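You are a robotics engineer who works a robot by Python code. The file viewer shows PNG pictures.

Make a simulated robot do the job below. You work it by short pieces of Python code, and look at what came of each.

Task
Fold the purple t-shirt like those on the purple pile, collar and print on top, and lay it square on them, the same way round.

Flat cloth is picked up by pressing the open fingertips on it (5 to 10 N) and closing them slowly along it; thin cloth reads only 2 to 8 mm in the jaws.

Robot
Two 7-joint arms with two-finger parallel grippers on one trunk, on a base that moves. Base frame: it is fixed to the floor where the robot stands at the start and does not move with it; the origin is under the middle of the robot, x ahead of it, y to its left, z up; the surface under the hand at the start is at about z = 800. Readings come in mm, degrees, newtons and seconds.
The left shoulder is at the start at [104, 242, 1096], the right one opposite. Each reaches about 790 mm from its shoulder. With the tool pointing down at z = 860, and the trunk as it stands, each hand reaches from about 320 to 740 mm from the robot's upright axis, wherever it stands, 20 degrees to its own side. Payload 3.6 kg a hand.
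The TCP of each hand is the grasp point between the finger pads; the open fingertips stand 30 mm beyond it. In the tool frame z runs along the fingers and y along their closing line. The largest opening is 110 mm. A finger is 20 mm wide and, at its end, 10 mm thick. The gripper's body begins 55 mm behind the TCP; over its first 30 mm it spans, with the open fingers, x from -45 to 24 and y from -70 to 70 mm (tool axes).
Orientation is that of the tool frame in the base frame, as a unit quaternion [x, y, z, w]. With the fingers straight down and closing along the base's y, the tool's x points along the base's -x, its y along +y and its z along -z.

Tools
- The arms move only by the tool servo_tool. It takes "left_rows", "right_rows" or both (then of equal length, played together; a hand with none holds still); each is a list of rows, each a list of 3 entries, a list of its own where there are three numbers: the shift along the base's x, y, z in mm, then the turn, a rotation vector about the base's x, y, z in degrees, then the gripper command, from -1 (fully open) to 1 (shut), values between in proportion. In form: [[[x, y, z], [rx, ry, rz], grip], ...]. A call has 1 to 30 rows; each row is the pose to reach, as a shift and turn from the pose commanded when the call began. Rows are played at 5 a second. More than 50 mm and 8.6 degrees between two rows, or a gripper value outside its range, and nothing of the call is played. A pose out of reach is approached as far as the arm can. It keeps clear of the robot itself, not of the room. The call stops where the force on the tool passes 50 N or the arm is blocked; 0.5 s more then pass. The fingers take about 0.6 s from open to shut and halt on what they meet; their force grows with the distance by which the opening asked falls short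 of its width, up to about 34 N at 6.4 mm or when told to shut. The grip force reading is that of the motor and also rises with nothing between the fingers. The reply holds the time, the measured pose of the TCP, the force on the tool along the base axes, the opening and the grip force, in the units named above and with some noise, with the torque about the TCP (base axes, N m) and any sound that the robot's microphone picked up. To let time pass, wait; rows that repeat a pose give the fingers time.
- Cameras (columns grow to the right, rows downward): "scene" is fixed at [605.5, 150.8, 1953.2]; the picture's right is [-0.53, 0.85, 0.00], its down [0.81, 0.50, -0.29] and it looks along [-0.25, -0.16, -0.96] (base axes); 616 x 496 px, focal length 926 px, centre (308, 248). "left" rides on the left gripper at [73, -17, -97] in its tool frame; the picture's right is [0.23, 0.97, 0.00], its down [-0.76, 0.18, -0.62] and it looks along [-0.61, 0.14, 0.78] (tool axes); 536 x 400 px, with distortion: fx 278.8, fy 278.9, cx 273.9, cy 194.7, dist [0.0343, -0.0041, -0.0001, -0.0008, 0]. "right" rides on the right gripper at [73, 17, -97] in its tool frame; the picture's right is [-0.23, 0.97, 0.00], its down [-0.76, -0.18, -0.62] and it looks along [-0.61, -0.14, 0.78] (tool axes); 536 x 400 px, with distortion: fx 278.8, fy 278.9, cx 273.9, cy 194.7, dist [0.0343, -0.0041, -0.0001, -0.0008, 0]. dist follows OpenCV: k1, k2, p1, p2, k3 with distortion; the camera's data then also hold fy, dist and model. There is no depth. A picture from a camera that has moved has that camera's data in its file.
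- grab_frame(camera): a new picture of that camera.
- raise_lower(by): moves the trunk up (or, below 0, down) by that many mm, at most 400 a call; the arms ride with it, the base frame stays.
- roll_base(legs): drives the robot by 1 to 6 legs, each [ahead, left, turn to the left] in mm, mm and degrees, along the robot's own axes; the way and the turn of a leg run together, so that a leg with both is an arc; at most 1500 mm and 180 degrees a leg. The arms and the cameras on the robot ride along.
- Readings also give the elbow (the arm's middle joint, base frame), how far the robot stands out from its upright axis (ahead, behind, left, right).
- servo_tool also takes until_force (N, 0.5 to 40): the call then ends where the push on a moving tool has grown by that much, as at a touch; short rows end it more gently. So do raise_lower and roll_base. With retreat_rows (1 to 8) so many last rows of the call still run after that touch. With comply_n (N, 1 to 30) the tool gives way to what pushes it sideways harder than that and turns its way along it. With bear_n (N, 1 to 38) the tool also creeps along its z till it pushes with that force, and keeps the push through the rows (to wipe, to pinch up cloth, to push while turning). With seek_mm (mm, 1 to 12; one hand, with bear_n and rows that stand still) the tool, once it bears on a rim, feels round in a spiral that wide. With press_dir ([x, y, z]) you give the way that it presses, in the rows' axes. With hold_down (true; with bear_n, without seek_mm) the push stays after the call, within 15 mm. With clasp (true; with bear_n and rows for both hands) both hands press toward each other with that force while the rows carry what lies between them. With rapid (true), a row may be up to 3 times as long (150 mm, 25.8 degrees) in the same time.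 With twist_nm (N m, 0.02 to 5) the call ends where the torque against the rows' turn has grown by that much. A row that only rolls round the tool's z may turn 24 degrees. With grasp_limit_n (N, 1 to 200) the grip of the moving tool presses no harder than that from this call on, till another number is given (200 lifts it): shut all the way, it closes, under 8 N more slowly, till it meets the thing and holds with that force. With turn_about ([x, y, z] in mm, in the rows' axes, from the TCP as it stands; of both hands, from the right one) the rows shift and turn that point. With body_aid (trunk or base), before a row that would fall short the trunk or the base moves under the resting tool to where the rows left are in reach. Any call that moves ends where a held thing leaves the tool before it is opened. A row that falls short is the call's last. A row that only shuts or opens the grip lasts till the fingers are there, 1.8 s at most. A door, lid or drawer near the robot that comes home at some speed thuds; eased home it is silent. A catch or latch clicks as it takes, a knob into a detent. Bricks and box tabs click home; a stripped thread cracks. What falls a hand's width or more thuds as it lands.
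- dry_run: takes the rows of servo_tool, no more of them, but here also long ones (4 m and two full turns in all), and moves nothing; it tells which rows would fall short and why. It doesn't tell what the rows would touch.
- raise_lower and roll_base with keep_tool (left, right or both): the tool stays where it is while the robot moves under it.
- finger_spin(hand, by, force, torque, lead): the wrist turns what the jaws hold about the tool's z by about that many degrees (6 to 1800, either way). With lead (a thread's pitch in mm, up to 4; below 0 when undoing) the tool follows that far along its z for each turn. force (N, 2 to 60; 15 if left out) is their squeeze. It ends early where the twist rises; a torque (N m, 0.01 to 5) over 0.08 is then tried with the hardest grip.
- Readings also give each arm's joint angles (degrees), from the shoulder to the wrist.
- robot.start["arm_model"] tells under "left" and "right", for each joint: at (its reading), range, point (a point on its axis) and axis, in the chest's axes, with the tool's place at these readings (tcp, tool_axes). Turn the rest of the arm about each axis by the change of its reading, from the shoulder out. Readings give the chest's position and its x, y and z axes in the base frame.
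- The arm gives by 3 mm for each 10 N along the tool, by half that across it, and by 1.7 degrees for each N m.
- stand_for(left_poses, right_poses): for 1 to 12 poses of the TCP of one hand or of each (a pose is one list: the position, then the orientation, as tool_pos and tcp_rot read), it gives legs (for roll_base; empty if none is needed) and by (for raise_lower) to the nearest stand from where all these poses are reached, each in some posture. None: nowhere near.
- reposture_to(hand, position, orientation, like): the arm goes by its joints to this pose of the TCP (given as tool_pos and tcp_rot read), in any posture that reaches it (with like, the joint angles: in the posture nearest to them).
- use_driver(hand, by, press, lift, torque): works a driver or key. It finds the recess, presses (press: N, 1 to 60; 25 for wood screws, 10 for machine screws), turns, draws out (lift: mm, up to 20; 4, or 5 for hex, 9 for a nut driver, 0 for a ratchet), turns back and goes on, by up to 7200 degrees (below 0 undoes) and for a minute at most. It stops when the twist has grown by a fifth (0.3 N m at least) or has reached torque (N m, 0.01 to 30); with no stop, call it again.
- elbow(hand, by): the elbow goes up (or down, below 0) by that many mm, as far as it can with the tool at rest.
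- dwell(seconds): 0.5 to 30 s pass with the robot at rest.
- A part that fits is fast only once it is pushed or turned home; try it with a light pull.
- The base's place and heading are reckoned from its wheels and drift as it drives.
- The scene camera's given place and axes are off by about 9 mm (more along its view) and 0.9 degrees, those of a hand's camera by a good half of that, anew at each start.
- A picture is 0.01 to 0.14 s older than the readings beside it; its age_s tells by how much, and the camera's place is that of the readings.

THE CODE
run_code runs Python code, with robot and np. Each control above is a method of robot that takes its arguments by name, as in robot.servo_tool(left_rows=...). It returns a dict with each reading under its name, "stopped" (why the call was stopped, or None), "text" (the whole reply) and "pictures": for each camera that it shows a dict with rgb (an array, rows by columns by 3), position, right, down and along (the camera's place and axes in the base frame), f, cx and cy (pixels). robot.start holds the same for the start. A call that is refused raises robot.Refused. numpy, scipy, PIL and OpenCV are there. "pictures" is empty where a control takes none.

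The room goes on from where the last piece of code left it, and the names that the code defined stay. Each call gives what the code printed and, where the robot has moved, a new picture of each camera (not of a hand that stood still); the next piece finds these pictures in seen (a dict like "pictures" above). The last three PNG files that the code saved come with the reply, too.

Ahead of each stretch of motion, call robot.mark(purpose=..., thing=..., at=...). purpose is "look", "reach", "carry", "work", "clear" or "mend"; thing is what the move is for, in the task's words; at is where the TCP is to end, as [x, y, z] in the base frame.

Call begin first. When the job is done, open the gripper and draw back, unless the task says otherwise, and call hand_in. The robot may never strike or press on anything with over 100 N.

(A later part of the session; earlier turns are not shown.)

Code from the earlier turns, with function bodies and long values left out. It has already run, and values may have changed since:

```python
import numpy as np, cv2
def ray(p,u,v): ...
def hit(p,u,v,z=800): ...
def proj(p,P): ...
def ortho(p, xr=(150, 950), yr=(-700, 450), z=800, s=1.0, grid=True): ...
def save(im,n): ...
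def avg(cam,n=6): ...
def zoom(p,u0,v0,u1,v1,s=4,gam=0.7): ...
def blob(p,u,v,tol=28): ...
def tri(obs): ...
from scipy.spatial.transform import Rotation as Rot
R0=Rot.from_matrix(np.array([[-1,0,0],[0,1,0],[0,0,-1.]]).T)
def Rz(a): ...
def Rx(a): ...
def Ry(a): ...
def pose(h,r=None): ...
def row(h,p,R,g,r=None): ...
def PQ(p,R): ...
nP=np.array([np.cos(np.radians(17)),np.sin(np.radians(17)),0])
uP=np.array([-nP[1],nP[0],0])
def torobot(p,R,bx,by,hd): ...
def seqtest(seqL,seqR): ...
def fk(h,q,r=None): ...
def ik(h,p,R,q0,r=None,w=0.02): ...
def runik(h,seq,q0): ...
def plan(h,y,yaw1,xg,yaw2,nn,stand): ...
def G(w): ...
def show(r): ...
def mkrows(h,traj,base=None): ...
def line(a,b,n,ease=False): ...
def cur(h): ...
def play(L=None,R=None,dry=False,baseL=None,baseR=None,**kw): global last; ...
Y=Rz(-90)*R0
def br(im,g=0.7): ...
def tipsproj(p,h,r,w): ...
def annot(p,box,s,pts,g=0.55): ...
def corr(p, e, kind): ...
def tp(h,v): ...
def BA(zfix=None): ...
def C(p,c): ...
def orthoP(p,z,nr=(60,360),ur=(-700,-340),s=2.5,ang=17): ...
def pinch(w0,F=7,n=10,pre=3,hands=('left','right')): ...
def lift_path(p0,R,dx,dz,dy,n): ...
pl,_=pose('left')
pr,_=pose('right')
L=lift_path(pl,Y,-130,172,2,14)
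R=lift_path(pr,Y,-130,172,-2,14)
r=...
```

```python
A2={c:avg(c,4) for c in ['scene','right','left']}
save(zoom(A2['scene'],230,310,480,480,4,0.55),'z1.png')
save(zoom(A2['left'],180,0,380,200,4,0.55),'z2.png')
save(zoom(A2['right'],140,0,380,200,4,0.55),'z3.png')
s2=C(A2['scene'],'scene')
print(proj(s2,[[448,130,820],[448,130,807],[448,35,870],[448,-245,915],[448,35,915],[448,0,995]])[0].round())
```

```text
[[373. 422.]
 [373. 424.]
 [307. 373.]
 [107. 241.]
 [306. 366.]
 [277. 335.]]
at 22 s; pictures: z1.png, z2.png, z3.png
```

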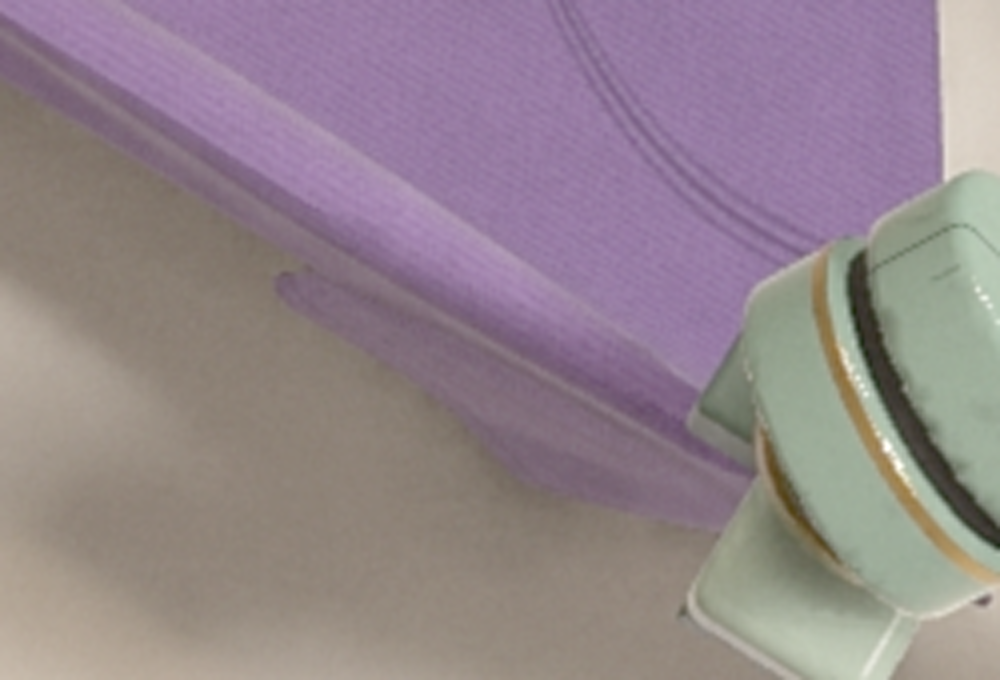

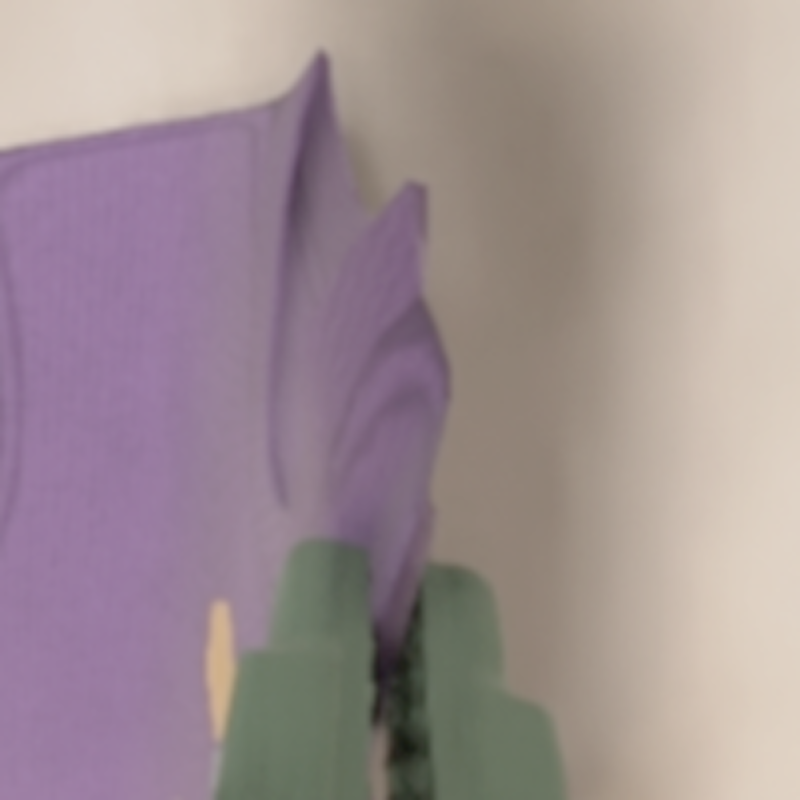

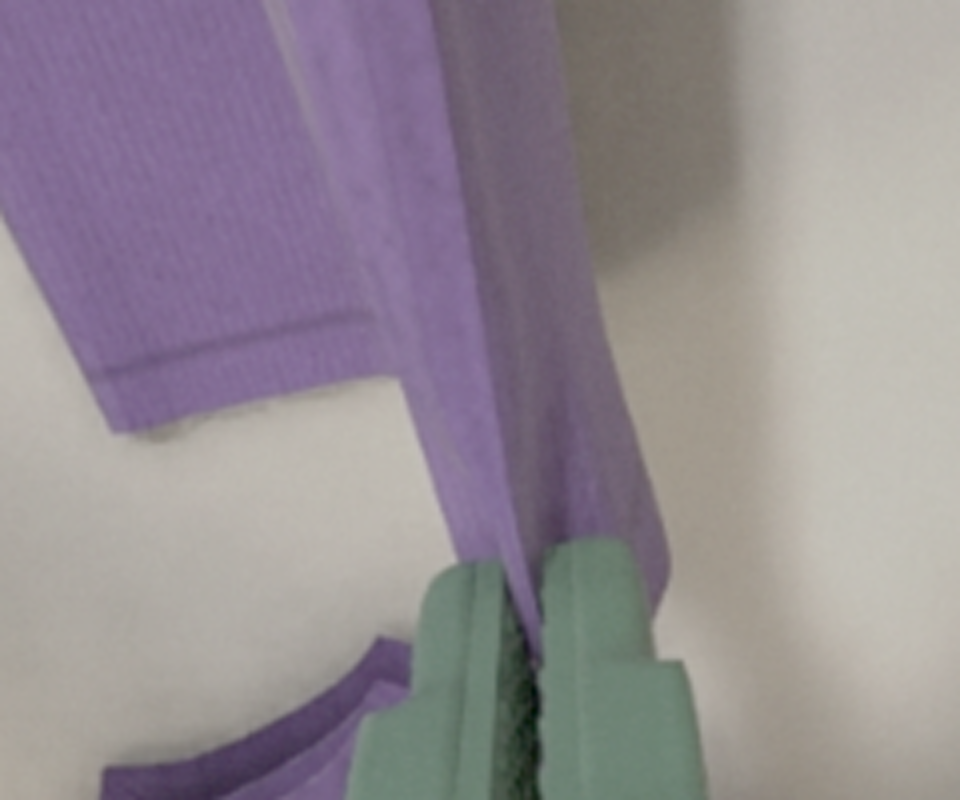

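```python
from scipy.interpolate import PchipInterpolator as PCH
ZT={'left':803.7,'right':806.0}   # told height of the fingertips at touch
def tippath(h,way,n,y,Rbase):
    # way: (x, height of tips, tilt about y)
    way=np.array(way,float); d=np.r_[0,np.cumsum(np.hypot(*np.diff(way[:,:2],axis=0).T))]
    f=PCH(d,way); out=[]
    for s in np.linspace(0,d[-1],n+1)[1:]:
        x,hh,t=f(s); R=Ry(t)*Rbase
        out.append((np.array([x,y,ZT[h]+hh])-R.apply([0,0,30]),R,1.0))
    return out
way=[(446,168,0),(457,156,0),(490,145,2),(525,119,5)]
way2=[(525,119,5),(560,87,8),(595,51,11),(622,20,14),(636,10,15)]
L=tippath('left',way,7,197,Y);R=tippath('right',way,7,-231,Y)
L2=tippath('left',way2,10,197,Y);R2=tippath('right',way2,10,-231,Y)
t=play(L+L2,R+R2,dry=True)
if 'every' in t:
    robot.mark(purpose='work',thing='purple t-shirt: lay the far side under',at=list(map(float,L2[-1][0])))
    r=play(L,R)
```

```text
every row is in reach
left [527.5 196.9 952. ] z-axis [-0.089 -0.004 -0.996] x-axis [-0.  1. -0.] F [-0.2, -0.7, -0.2] w 4.8 ff 6.0 q [  95.   38.  -70.   96.  142. -138.   20.]
right [ 527.4 -230.4  954.8] z-axis [-0.088 -0.003 -0.996] x-axis [ 0.  1. -0.] F [-0.1, 0.4, -0.1] w 3.2 ff 33.9 q [ 118.   44. -101.   97. -112.  110.  -74.]
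stopped None t 23.8 chest [84.9, -0.2, 1101.5]
at 24 s; pictures: scene, right, left
```

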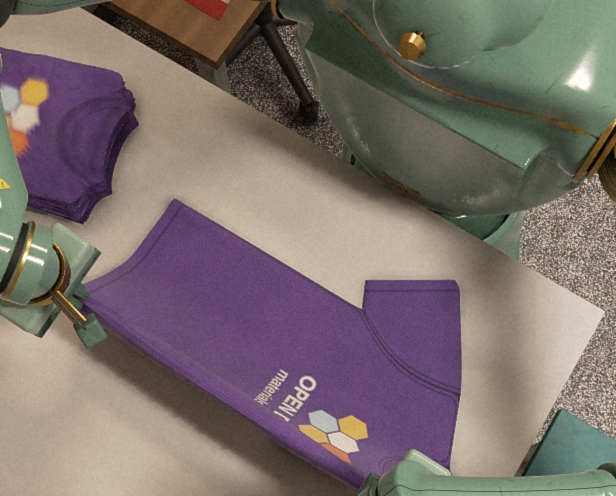

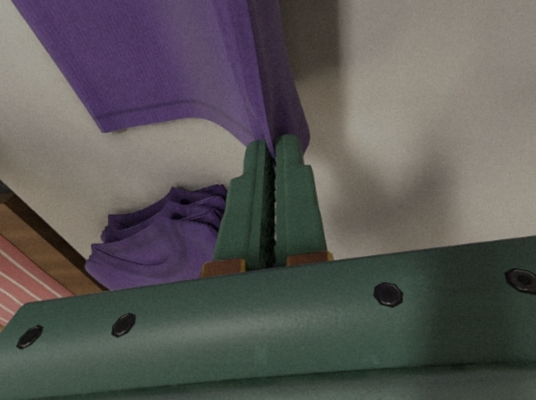

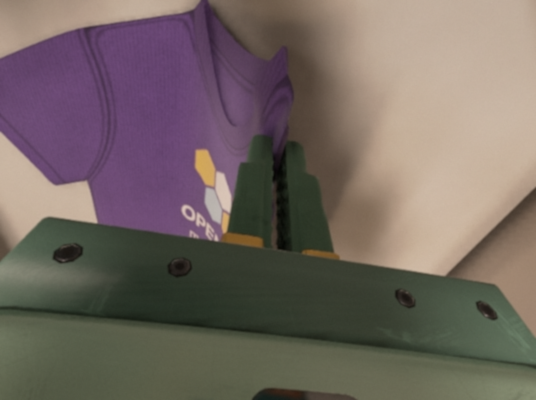

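```python
r=play(L2,R2)
```

```text
left [644.3 197.  843.5] z-axis [-0.259 -0.002 -0.966] x-axis [-0.  1. -0.] F [0.0, -0.8, 0.0] w 4.8 ff 6.1 q [  90.    8.  -61.   30.  114. -133.  -22.]
right [ 643.9 -230.3  844.7] z-axis [-0.258  0.003 -0.966] x-axis [0. 1. 0.] F [0.0, 0.6, 0.4] w 3.2 ff 33.6 q [ 102.   14. -109.   32. -107.  113. -110.]
stopped None t 26.8 chest [84.9, -0.3, 1101.5]
at 27 s; pictures: scene, right, left
```

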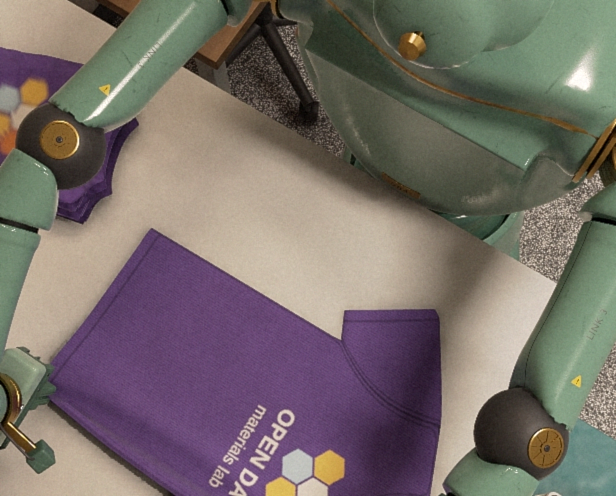

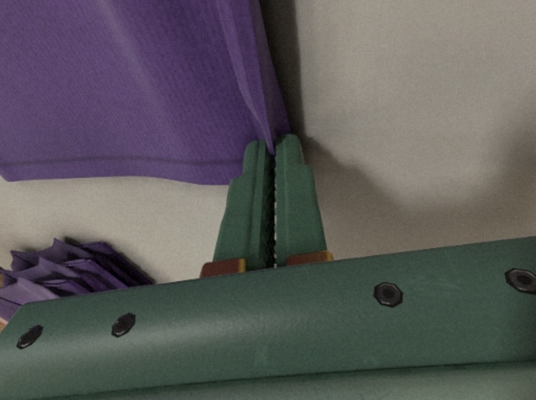

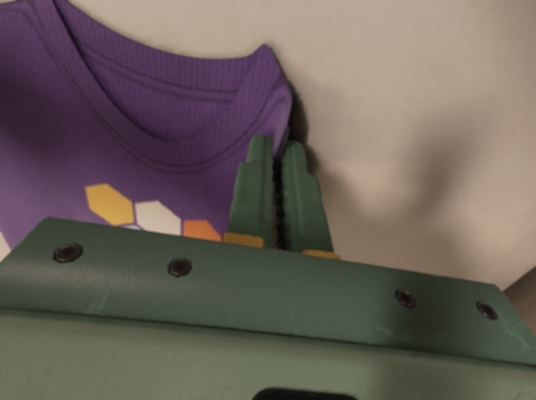

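```python
def rel(h,out,target,Rt,w=50,n=8):
    p,R=pose(h); out=np.array(out,float)
    a=(p+out*4+[0,0,1],R,G(18)); b=(p+out*8+[0,0,6],R,G(32)); c=(p+out*8+[0,0,25],R,G(40)); d=(p+out*0+[0,0,50],R,G(w))
    return [a,b,b,c,d]+line(d,(target,Rt,G(w)),n,True)
L=rel('left',[1,0,0],[467,196,895],Y); R=rel('right',[1,0,0],[467,-229,895],Y)
if 'every' in play(L,R,dry=True):
    robot.mark(purpose='clear',thing='purple t-shirt: let go of the far fold',at=list(map(float,L[4][0])))
    r=play(L[:5],R[:5])
    robot.mark(purpose='reach',thing='purple t-shirt, near fold line at shoulder and hem',at=[467,196,835])
    r=play(L[5:],R[5:])
```

```text
every row is in reach
left [643.9 197.7 892.6] z-axis [-0.258 -0.    -0.966] x-axis [-0.  1.  0.] F [-0.2, 0.0, -0.2] w 49.9 ff 0.0 q [  93.   10.  -59.   35.  123. -145.  -11.]
right [ 644.2 -231.6  894.5] z-axis [-0.258  0.003 -0.966] x-axis [0. 1. 0.] F [0.3, 0.0, -0.1] w 50.2 ff 0.0 q [ 108.   15. -111.   36. -107.  118. -111.]
stopped None t 28.7 chest [85.6, -0.2, 1101.2]
left [466.8 195.4 895.2] z-axis [ 0.001  0.001 -1.   ] x-axis [-0.  1.  0.] F [0.1, 0.0, 0.0] w 49.9 ff 0.1 q [  82.   45.  -66.  117.  128. -132.   26.]
right [ 467.2 -228.5  895. ] z-axis [ 0.003  0.    -1.   ] x-axis [0. 1. 0.] F [-0.1, -0.1, -0.2] w 50.2 ff 0.0 q [ 111.   53. -102.  117. -119.  100.  -57.]
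stopped None t 31.0 chest [85.2, -0.1, 1101.3]
at 31 s; pictures: scene, right, left
```

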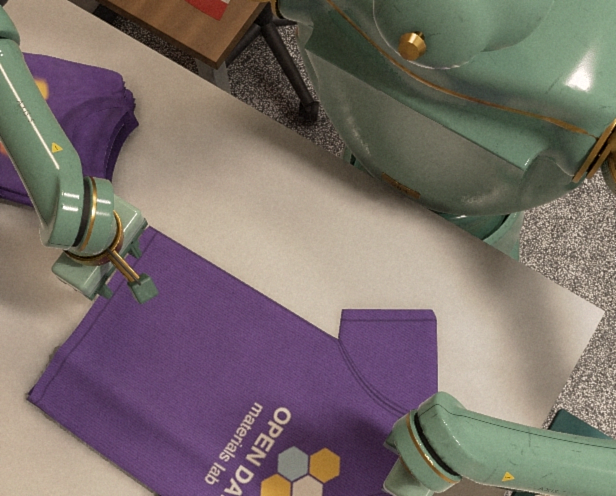

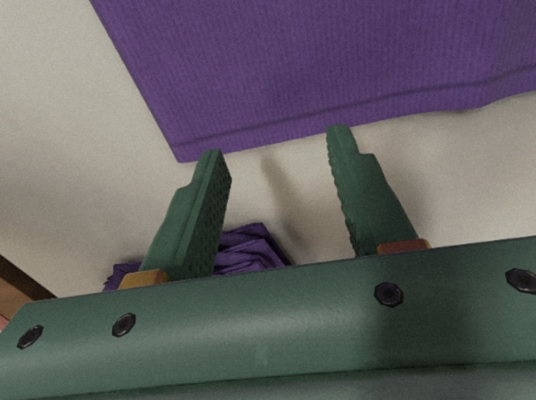

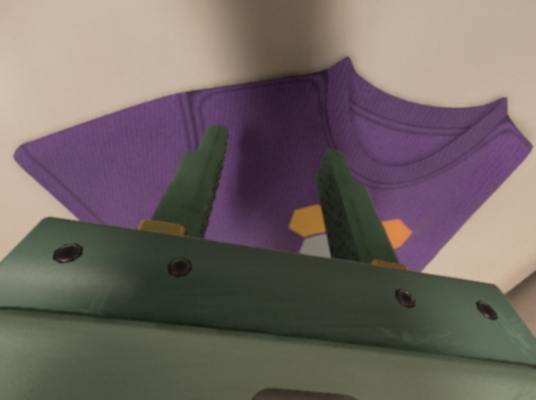

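```python
xb=BA(zfix=805.5); E={'scene':xb[0:6],'right':xb[6:12],'left':xb[12:18]}
A3={c:avg(c,4) for c in ['scene','right','left']}
save(br(ortho(C(A3['left'],'left'),(250,700),(20,300),z=807,s=2),0.6),'o_left.png')
save(br(ortho(C(A3['right'],'right'),(330,700),(-330,-120),z=807,s=2),0.6),'o_right.png')
save(br(ortho(C(A3['scene'],'scene'),(250,700),(-330,300),z=807,s=2),0.6),'o_scene.png')
```

```text
cost 12.81513177643803 z 806.0
[[-1.24 -2.56 -0.22  0.65 -0.71 -0.38]
 [-0.76 -2.04 10.26 -0.2  -0.23 -0.41]
 [ 0.16 -0.95 -0.04 -0.19 -0.07  0.24]]
[[ 1.4 -0.9  0.1]
 [ 2.8 -1.   0.5]
 [-2.3 -0.6 -1.6]
 [-1.6  2.9 -0.1]]
{'h0': array([439. , 112.7]), 'h1': array([477.6, 112.6]), 'h2': array([516.8, 113. ]), 'h3': array([458.3,  79.5]), 'h4': array([497.3,  79.6]), 'hemF': array([ 657.8, -246.3]), 'hemN': array([ 299.7, -244.7]), 'neckF': array([534.8, 246.5]), 'neckN': array([420.9, 247.1]), 'slF': array([751.8, 129.9])}
at 31 s; pictures: o_left.png, o_right.png, o_scene.png
```

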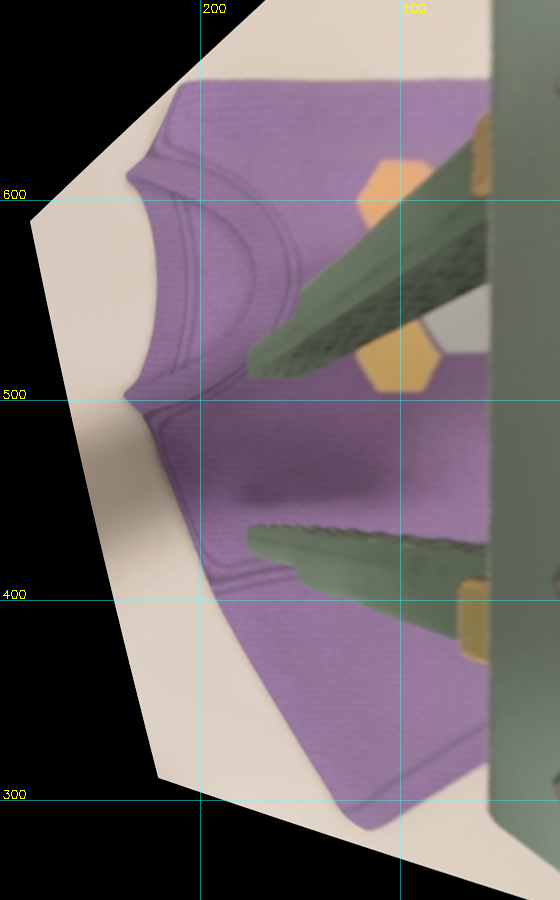

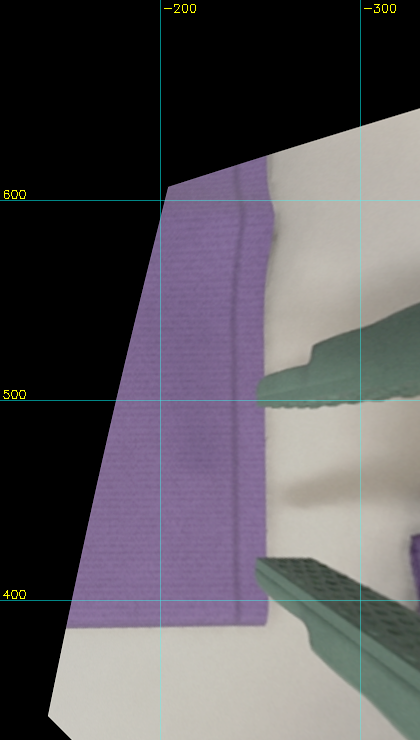

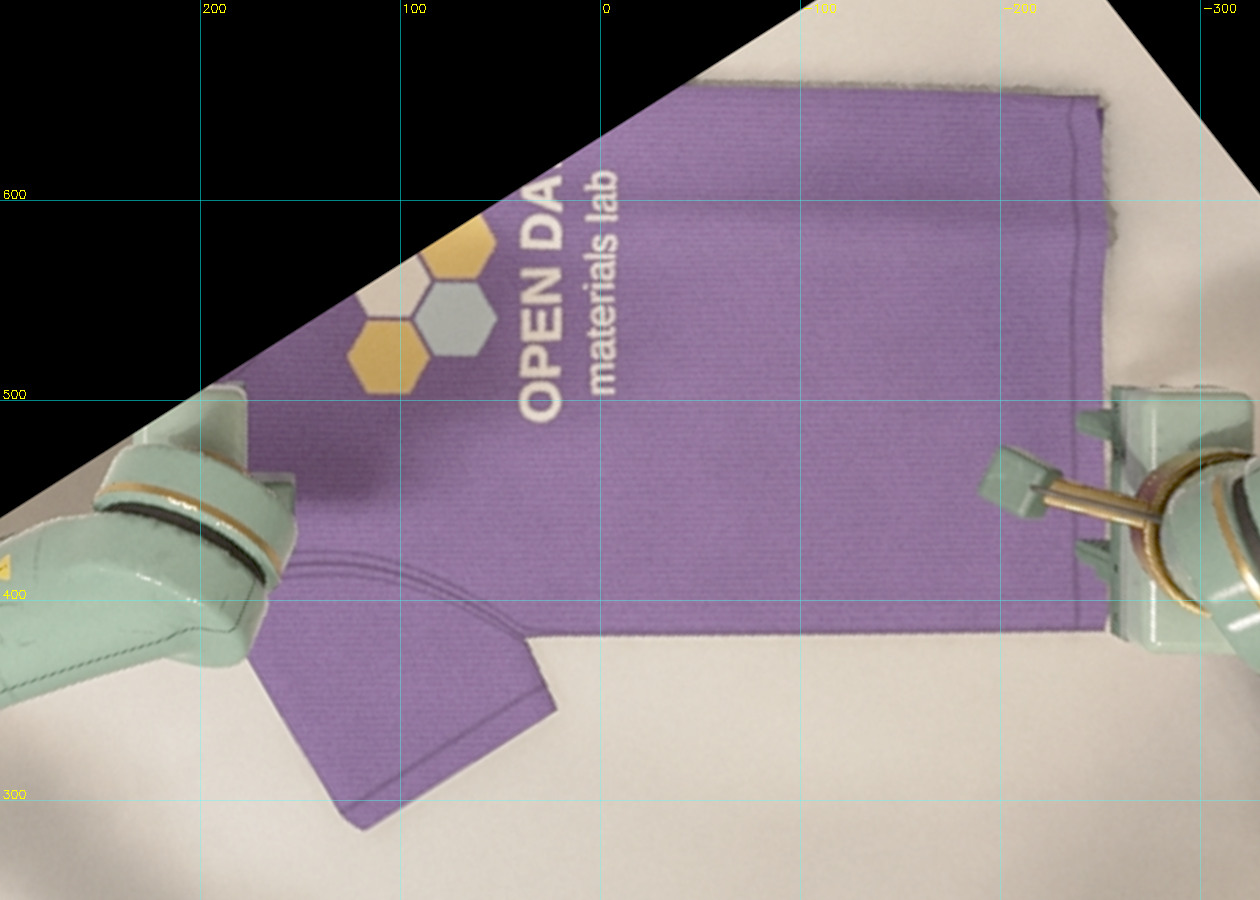

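```python
robot.mark(purpose='reach',thing='purple t-shirt, near fold line at shoulder and hem',at=[461,187,834])
L=line(cur('left'),([461,187,841],Y,G(50)),5,True)
R=line(cur('right'),([465,-237,843],Y,G(50)),5,True)
r=play(L,R)
r=play([cur('left')]*6,[cur('right')]*6,bear_n=7)
```

```text
left [461.1 187.  841. ] z-axis [ 0.  0. -1.] x-axis [0. 1. 0.] F [0.0, 0.0, 0.2] w 49.9 ff 0.1 q [  72.   43.  -64.  116.  117. -129.   22.]
right [ 463.9 -237.1  844.2] z-axis [ 0.003 -0.    -1.   ] x-axis [0. 1. 0.] F [0.3, -0.1, 0.2] w 50.2 ff 0.0 q [ 105.   54. -104.  117. -123.   94.  -54.]
stopped None t 32.4 chest [85.3, 0.0, 1100.4]
left [460.6 187.1 832.7] z-axis [ 0.001 -0.001 -1.   ] x-axis [-0.  1. -0.] F [-0.4, 0.4, 9.3] w 49.9 ff 0.0 q [  70.   43.  -64.  116.  115. -128.   21.]
right [ 464.4 -237.1  835.3] z-axis [ 0.003  0.    -1.   ] x-axis [0. 1. 0.] F [-0.2, -0.4, 6.9] w 50.2 ff 0.0 q [ 104.   53. -104.  116. -124.   93.  -54.]
stopped None t 33.8 chest [84.4, -0.1, 1100.7]
at 34 s; pictures: scene, right, left
```

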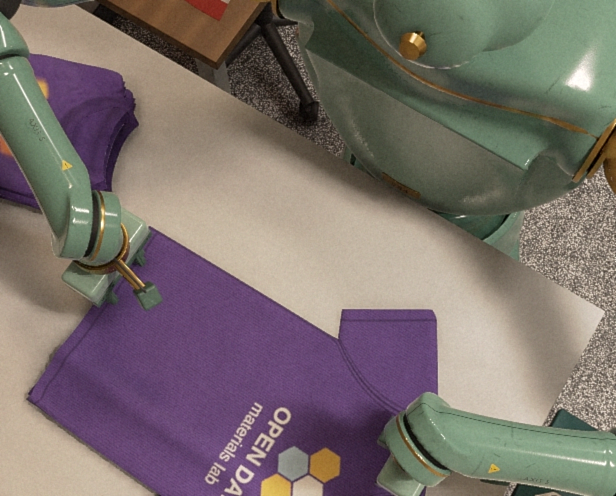

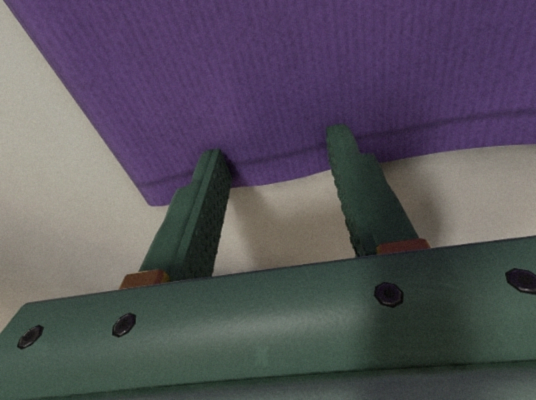

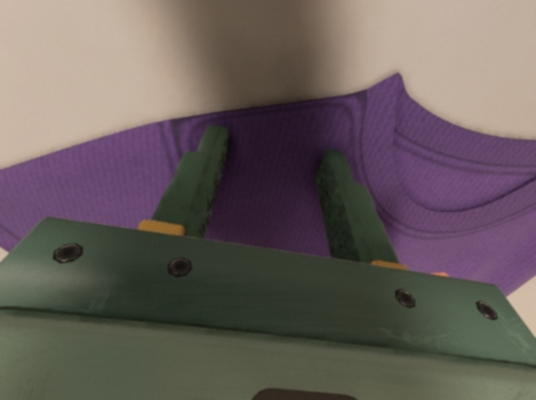

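```python
def pinch2(w0,shift,F=7,ws=(45,40,35,30,25,20,15),hands=('left','right')):
    T={}
    for h in hands:
        p,R=pose(h); sh=np.array(shift,float)
        T[h]=[]
        for w in ws: T[h]+=[(p+sh*(w0-w)/2,R,G(w))]*2
        T[h]+=[(p+sh*(w0-5)/2,R,1.0)]*4
    return play(T.get('left'),T.get('right'),bear_n=F)
robot.mark(purpose='work',thing='purple t-shirt: pinch the near fold line',at=[483,187,833])
r=pinch2(50,[1,0,0])
```

```text
left [482.7 186.4 833.2] z-axis [ 0.     0.003 -1.   ] x-axis [0.01 1.   0.  ] F [-1.3, 0.1, 6.3] w 5.4 ff 6.1 q [  72.   40.  -63.  111.  115. -128.   18.]
right [ 486.  -236.7  835.2] z-axis [-0.004 -0.001 -1.   ] x-axis [-0.  1. -0.] F [-1.8, 0.7, 8.4] w 5.1 ff 9.3 q [ 104.   51. -104.  111. -122.   93.  -57.]
stopped None t 37.6 chest [84.5, 0.1, 1100.5]
at 38 s; pictures: scene, right, left
```

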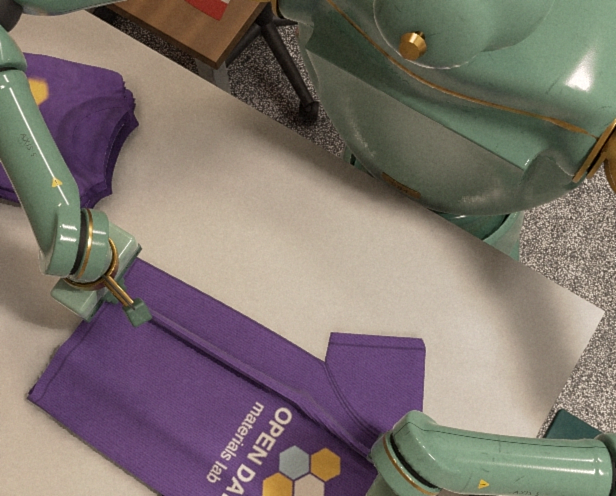

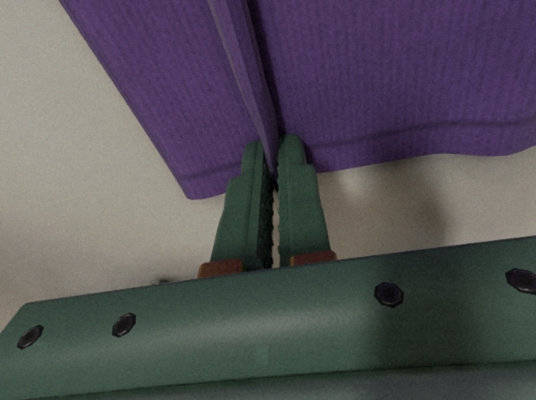

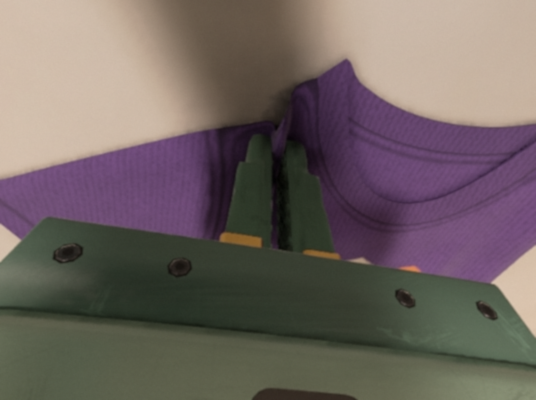

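```python
pl,_=pose('left'); pr,_=pose('right')
L=lift_path(pl,Y,153,169,2,15); R=lift_path(pr,Y,153,169,-2,15)
if 'every' in play(L,R,dry=True):
    robot.mark(purpose='work',thing='purple t-shirt: lift the near fold line so the side hangs',at=list(map(float,L[-1][0])))
    r=play(L,R)
```

```text
every row is in reach
left [636.9 189.1 999.4] z-axis [ 0.001 -0.004 -1.   ] x-axis [-0.  1. -0.] F [-0.1, -1.1, -0.3] w 5.4 ff 5.1 q [ 100.   22.  -64.   63.  132. -144.    4.]
right [ 639.8 -239.4 1000.6] z-axis [ 0.006  0.003 -1.   ] x-axis [-0.  1.  0.] F [0.0, 0.8, -0.5] w 5.1 ff 9.3 q [ 121.   29. -104.   63. -111.  112.  -94.]
stopped None t 41.1 chest [85.2, -0.1, 1101.8]
at 41 s; pictures: scene, right, left
```

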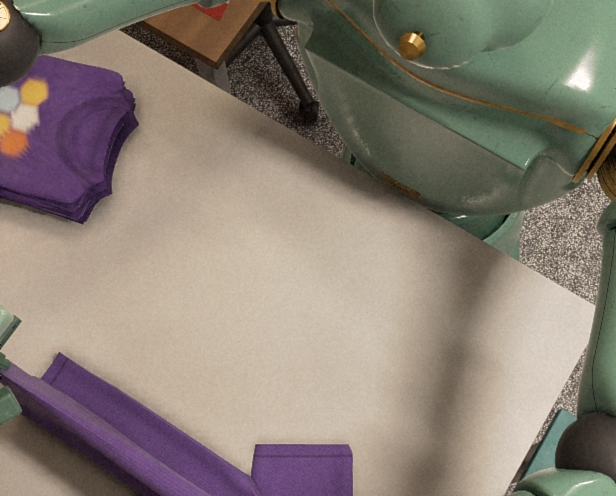

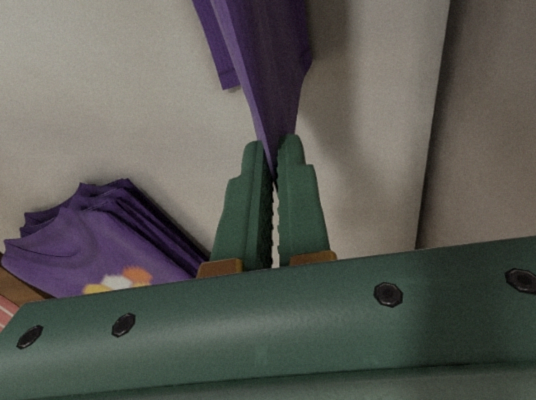

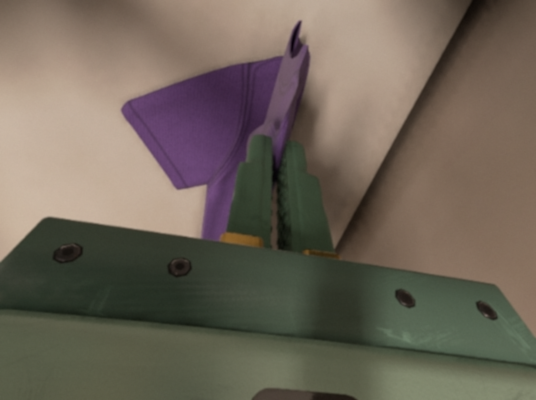

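```python
A4={c:avg(c,4) for c in ['scene','right','left']}
save(zoom(A4['left'],100,0,380,240,4,0.55),'z2.png')
save(br(ortho(C(A4['scene'],'scene'),(420,720),(-330,220),z=807,s=2),0.6),'o_scene.png')
save(br(ortho(C(A4['left'],'left'),(420,720),(-100,300),z=807,s=2),0.6),'o_left.png')
```

```text
at 42 s; pictures: z2.png, o_scene.png, o_left.png
```

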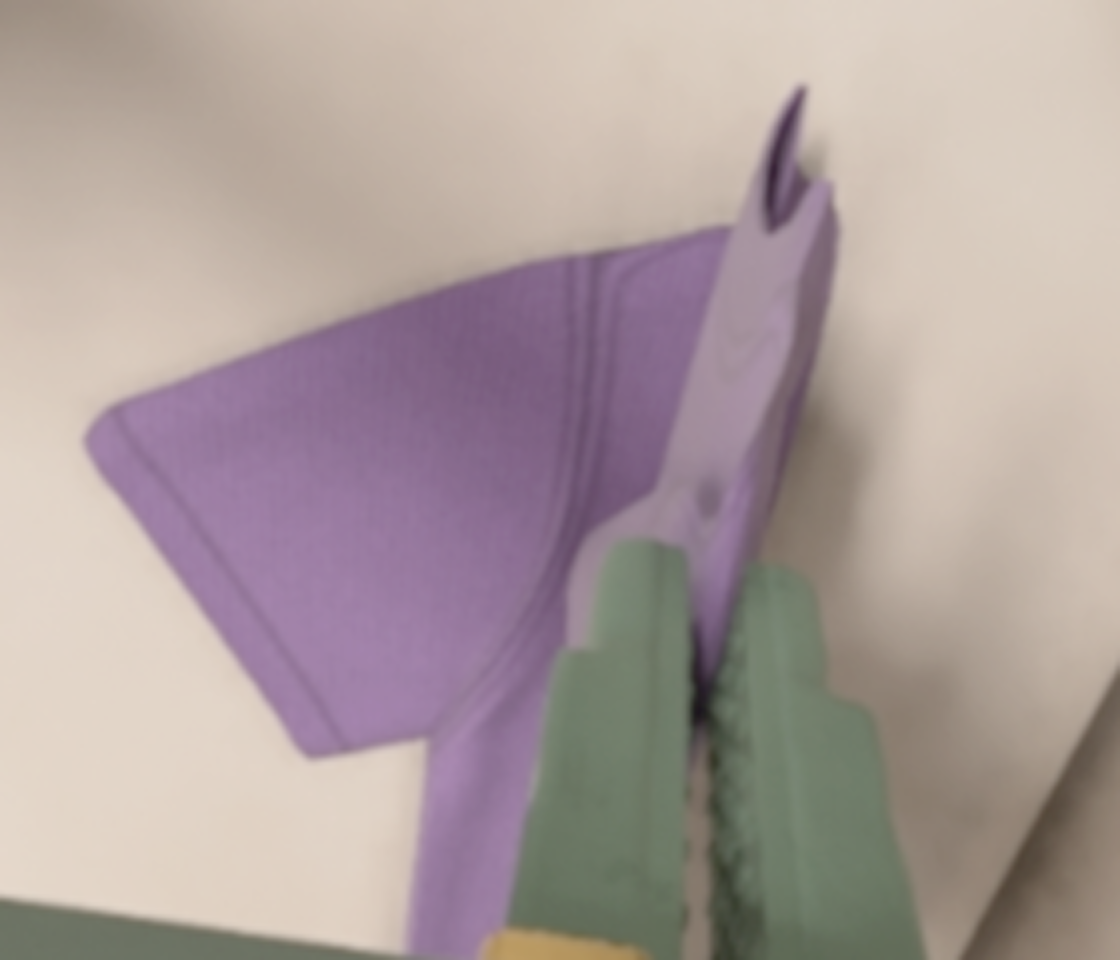

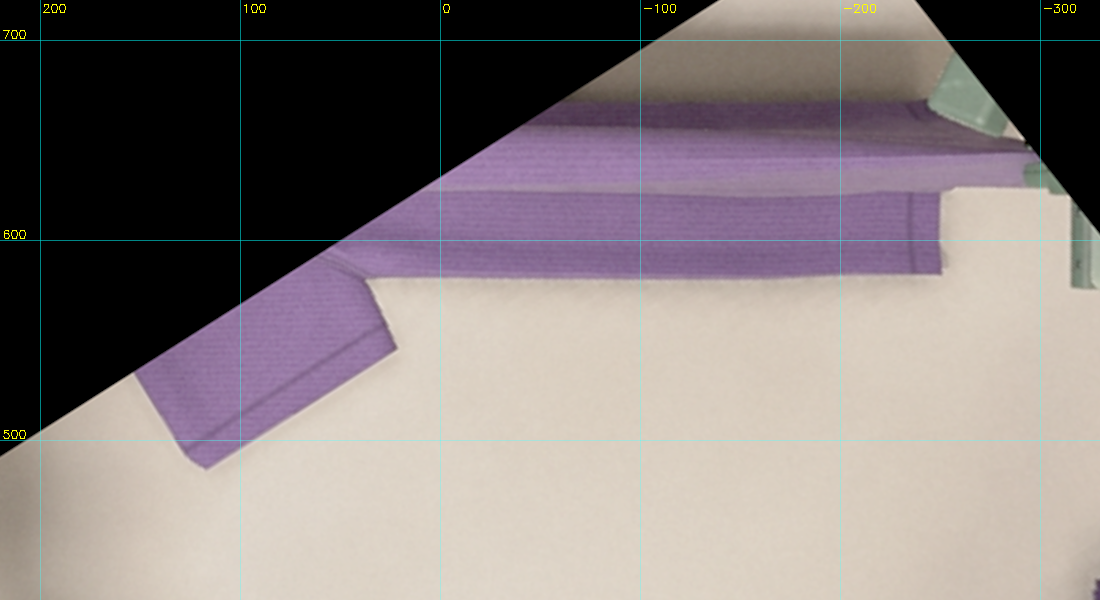

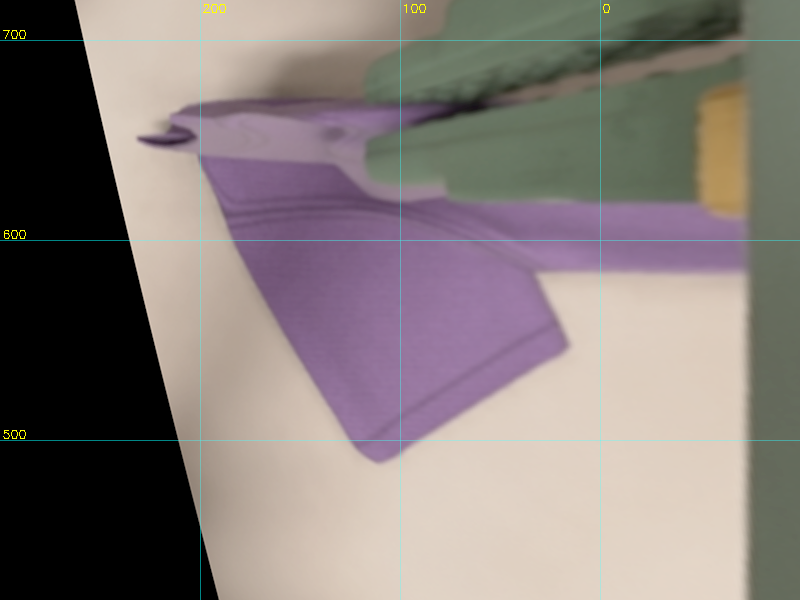

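```python
way=np.array([(637,166,0),(627,155,0),(596,143,-3),(565,116,-7),(535,84,-12),(507,50,-18),(486,23,-23),(476,13,-25)],float)
L=tippath('left',way,18,189,Y);R=tippath('right',way+[3,0,0],18,-239,Y)
if 'every' in play(L,R,dry=True):
    robot.mark(purpose='work',thing='purple t-shirt: lay the near side under',at=list(map(float,L[-1][0])))
    r=play(L,R)
```

```text
every row is in reach
left [462.2 188.6 844.5] z-axis [ 0.421  0.002 -0.907] x-axis [-0.  1.  0.] F [0.3, -0.1, 0.3] w 5.1 ff 5.0 q [  63.   48.  -63.  133.   84. -119.   22.]
right [ 465.8 -239.1  846.3] z-axis [ 0.419  0.    -0.908] x-axis [0. 1. 0.] F [0.3, 0.7, -0.1] w 5.1 ff 9.1 q [ 102.   61. -106.  133. -152.   86.  -34.]
stopped None t 46.3 chest [85.0, -0.1, 1101.6]
at 46 s; pictures: scene, right, left
```

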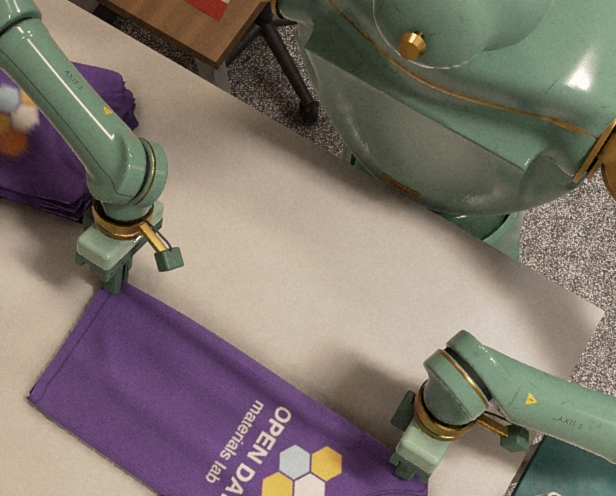

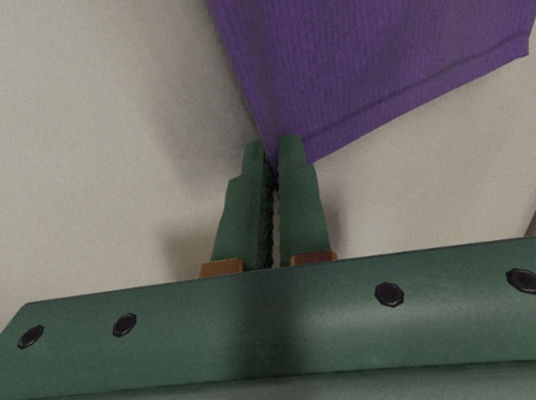

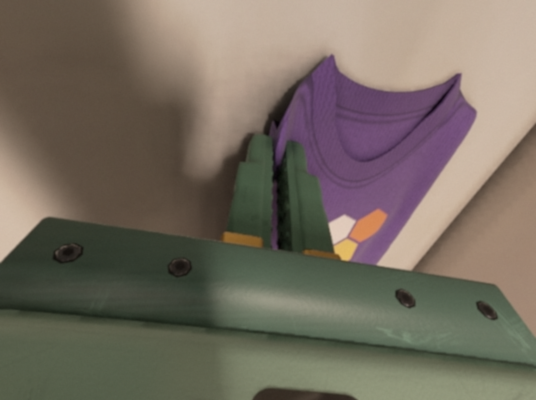

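```python
A5={c:avg(c,4) for c in ['scene']}
s5=C(A5['scene'],'scene')
save(br(ortho(s5,(400,720),(-330,280),z=812,s=2),0.6),'o_scene.png')
save(zoom(A2['right'],0,150,180,320,4,0.55),'z1.png')
save(zoom(A4['scene'],320,130,560,290,5,0.5),'z2.png')
print('desk corner',tri([(s5,217,62.5),(C(A2['right'],'right'),67,177)]).round())
for z in (0,100,200,300,400):
    a=hit(s5,519,245,z); b=hit(s5,519,215,z); c=hit(s5,344,155,z); print(z,a.round(),np.hypot(*a[:2]).round(),np.hypot(*b[:2]).round(),c.round(),np.hypot(*c[:2]).round())
print('caster',hit(s5,310,113,30).round(),'table edge',hit(s5,270,114,805).round(),hit(s5,604,312,805).round())
```

```text
desk corner [ 122. -326.  767.]
0 [-170.  187.    0.] 253.0 278.0 [-147. -254.    0.] 294.0
100 [-130.  185.  100.] 227.0 244.0 [-109. -234.  100.] 258.0
200 [-91. 183. 200.] 205.0 212.0 [ -70. -213.  200.] 225.0
300 [-51. 181. 300.] 188.0 185.0 [ -32. -193.  300.] 195.0
400 [-11. 179. 400.] 180.0 164.0 [   6. -172.  400.] 172.0
caster [-183. -369.   30.] table edge [ 164. -206.  805.] [170. 305. 805.]
at 47 s; pictures: o_scene.png, z1.png, z2.png
```

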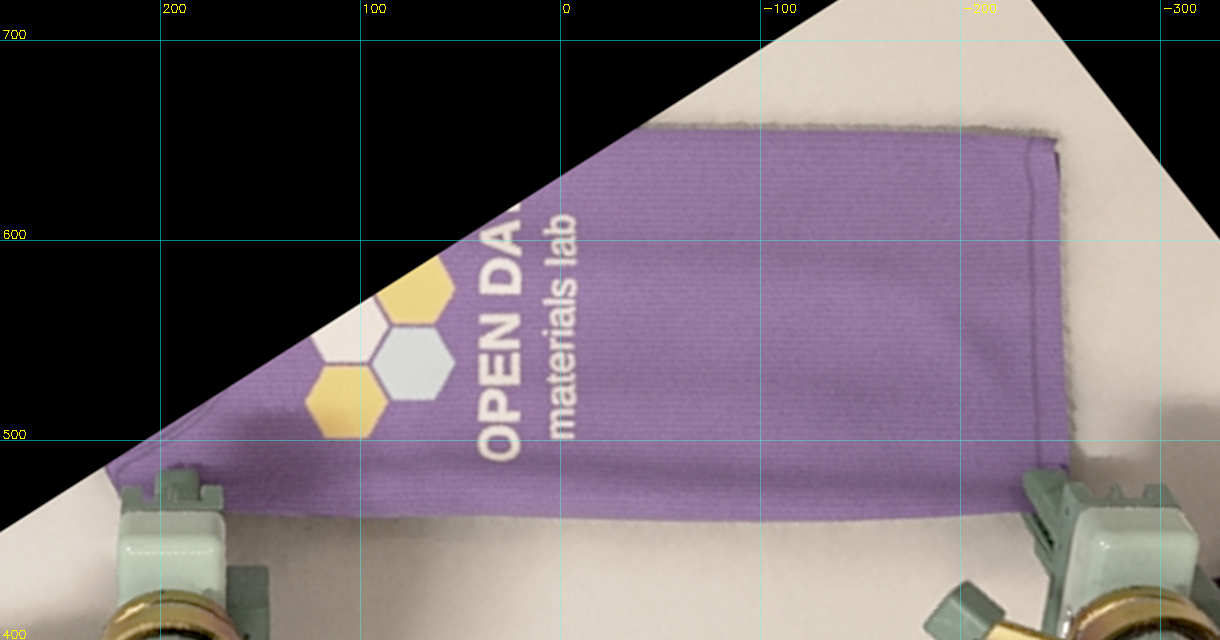

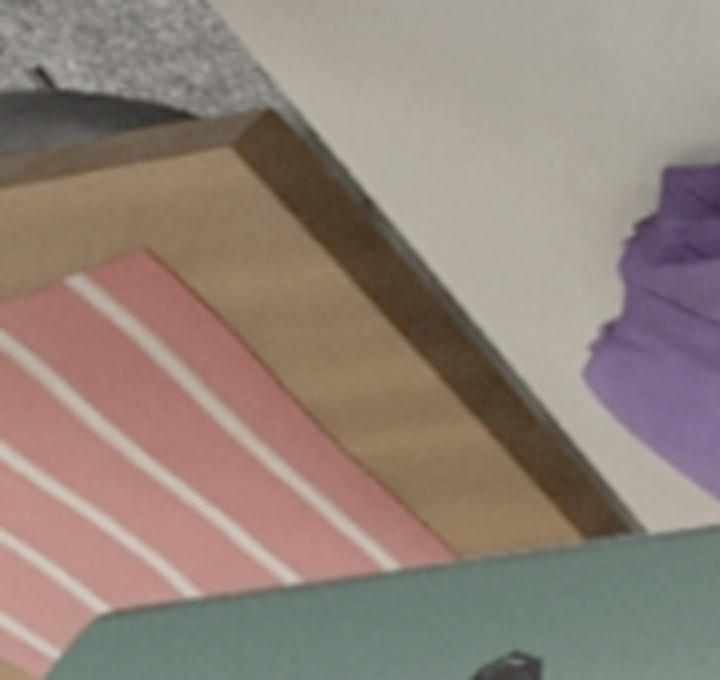

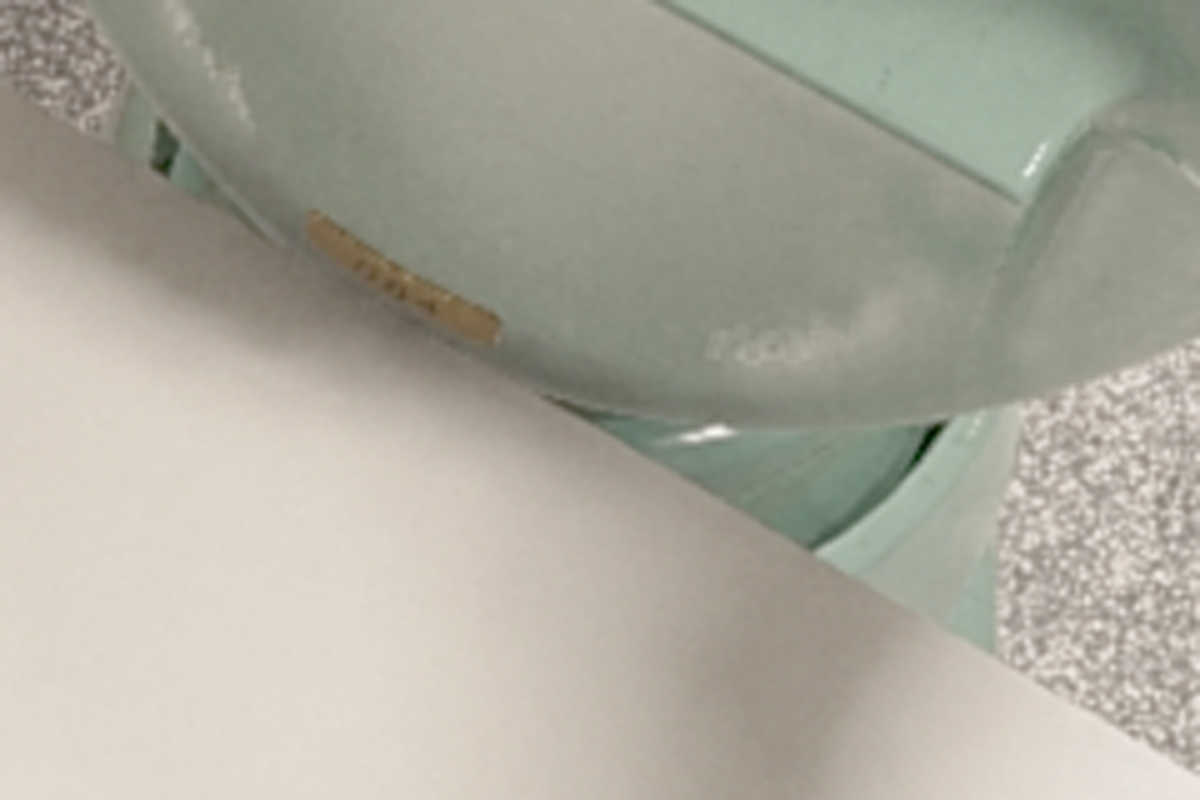

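```python
Z=Rz(-179.9)*R0
def pileP(n,u,z): return n*nP+u*uP+np.array([0,0,z])
def tiltP(t): return Rot.from_rotvec(nP*np.radians(t))
for stand in ((0,-40,-60),(0,-40,-57),(0,-30,-62)):
  for t0,zt in ((0,1110),(-15,1110),(-15,1125)):
    out=[]
    for h,x,nn in (('left',638,291.5),('right',477,130.5)):
        s=[([x,100 if h=='left' else -130,900],Rz(-130)*R0),([x,-19,900],Z),([x,-19,838],Z),([x,-19,1000],Z),([x-40,0,1090],Rz(15)*Z)]
        for uu,z,t in ((-380,zt,t0),(-450,1070,t0*.7),(-540,990,0),(-620,930,12),(-650,910,18)):
            s.append(torobot(pileP(nn,uu,z),tiltP(t)*Rz(17)*Z,*stand))
        out.append(s)
    print(stand,t0,zt,seqtest(*out))
```

```text
(0, -40, -60) 0 1110 left hand would fall short: row 6, 10 (row 6: joint 5 at its end (1 is at the shoulder); short by 12.0 mm and 2.0 degrees; the last pose is in reach with the trunk moved by -100.0 mm; with body_aid the robot looks for a place from which the rows are in reach)
right hand would fall short: row 10 (row 10: the arm is stretched; short by 20.0 mm and 3.0 degrees; the last pose is in reach with the trunk moved by -100.0 mm; with body_aid the robot looks for a place from which the rows are in reach)
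(0, -40, -60) -15 1110 left hand would fall short: row 10 (row 10: the arm is stretched; short by 18.0 mm and 3.0 degrees; the last pose is in reach with the trunk moved by -100.0 mm; with body_aid the robot looks for a place from which the rows are in reach)
right hand would fall short: row 10 (row 10: the arm is stretched; short by 20.0 mm and 3.0 degrees; the last pose is in reach with the trunk moved by -100.0 mm; with body_aid the robot looks for a place from which the rows are in reach)
(0, -40, -60) -15 1125 left hand would fall short: row 10 (row 10: the arm is stretched; short by 18.0 mm and 3.0 degrees; the last pose is in reach with the trunk moved by -100.0 mm; with body_aid the robot looks for a place from which the rows are in reach)
right hand would fall short: row 10 (row 10: the arm is stretched; short by 20.0 mm and 3.0 degrees; the last pose is in reach with the trunk moved by -100.0 mm; with body_aid the robot looks for a place from which the rows are in reach)
(0, -40, -57) 0 1110 left hand would fall short: row 10 (row 10: the arm is stretched; short by 29.0 mm and 5.0 degrees; the last pose is in reach with the trunk moved by -100.0 mm; with body_aid the robot looks for a place from which the rows are in reach)
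right hand would fall short: row 10 (row 10: the arm is stretched; short by 8.0 mm and 1.0 degrees; the last pose is in reach with the trunk moved by -50.0 mm; with body_aid the robot looks for a place from which the rows are in reach)
(0, -40, -57) -15 1110 left hand would fall short: row 10 (row 10: the arm is stretched; short by 29.0 mm and 5.0 degrees; the last pose is in reach with the trunk moved by -100.0 mm; with body_aid the robot looks for a place from which the rows are in reach)
right hand would fall short: row 10 (row 10: the arm is stretched; short by 8.0 mm and 1.0 degrees; the last pose is in reach with the trunk moved by -50.0 mm; with body_aid the robot looks for a place from which the rows are in reach)
(0, -40, -57) -15 1125 left hand would fall short: row 10 (row 10: the arm is stretched; short by 29.0 mm and 5.0 degrees; the last pose is in reach with the trunk moved by -100.0 mm; with body_aid the robot looks for a place from which the rows are in reach)
right hand would fall short: row 10 (row 10: the arm is stretched; short by 8.0 mm and 1.0 degrees; the last pose is in reach with the trunk moved by -50.0 mm; with body_aid the robot looks for a place from which the rows are in reach)
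(0, -30, -62) 0 1110 left hand would fall short: row 6, 10 (row 6: joint 5 at its end (1 is at the shoulder); short by 9.0 mm and 2.0 degrees; the last pose is in reach with the trunk moved by -100.0 mm; with body_aid the robot looks for a place from which the rows are in reach)
right hand would fall short: row 10 (row 10: the arm is stretched; short by 34.0 mm and 6.0 degrees; the last pose is in reach with the trunk moved by -150.0 mm; with body_aid the robot looks for a place from which the rows are in reach)
(0, -30, -62) -15 1110 left hand would fall short: row 10 (row 10: the arm is stretched; short by 18.0 mm and 3.0 degrees; the last pose is in reach with the trunk moved by -100.0 mm; with body_aid the robot looks for a place from which the rows are in reach)
right hand would fall short: row 10 (row 10: the arm is stretched; short by 34.0 mm and 6.0 degrees; the last pose is in reach with the trunk moved by -150.0 mm; with body_aid the robot looks for a place from which the rows are in reach)
(0, -30, -62) -15 1125 left hand would fall short: row 10 (row 10: the arm is stretched; short by 18.0 mm and 3.0 degrees; the last pose is in reach with the trunk moved by -100.0 mm; with body_aid the robot looks for a place from which the rows are in reach)
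right hand would fall short: row 10 (row 10: the arm is stretched; short by 34.0 mm and 6.0 degrees; the last pose is in reach with the trunk moved by -150.0 mm; with body_aid the robot looks for a place from which the rows are in reach)
at 47 s; pictures: scene
```

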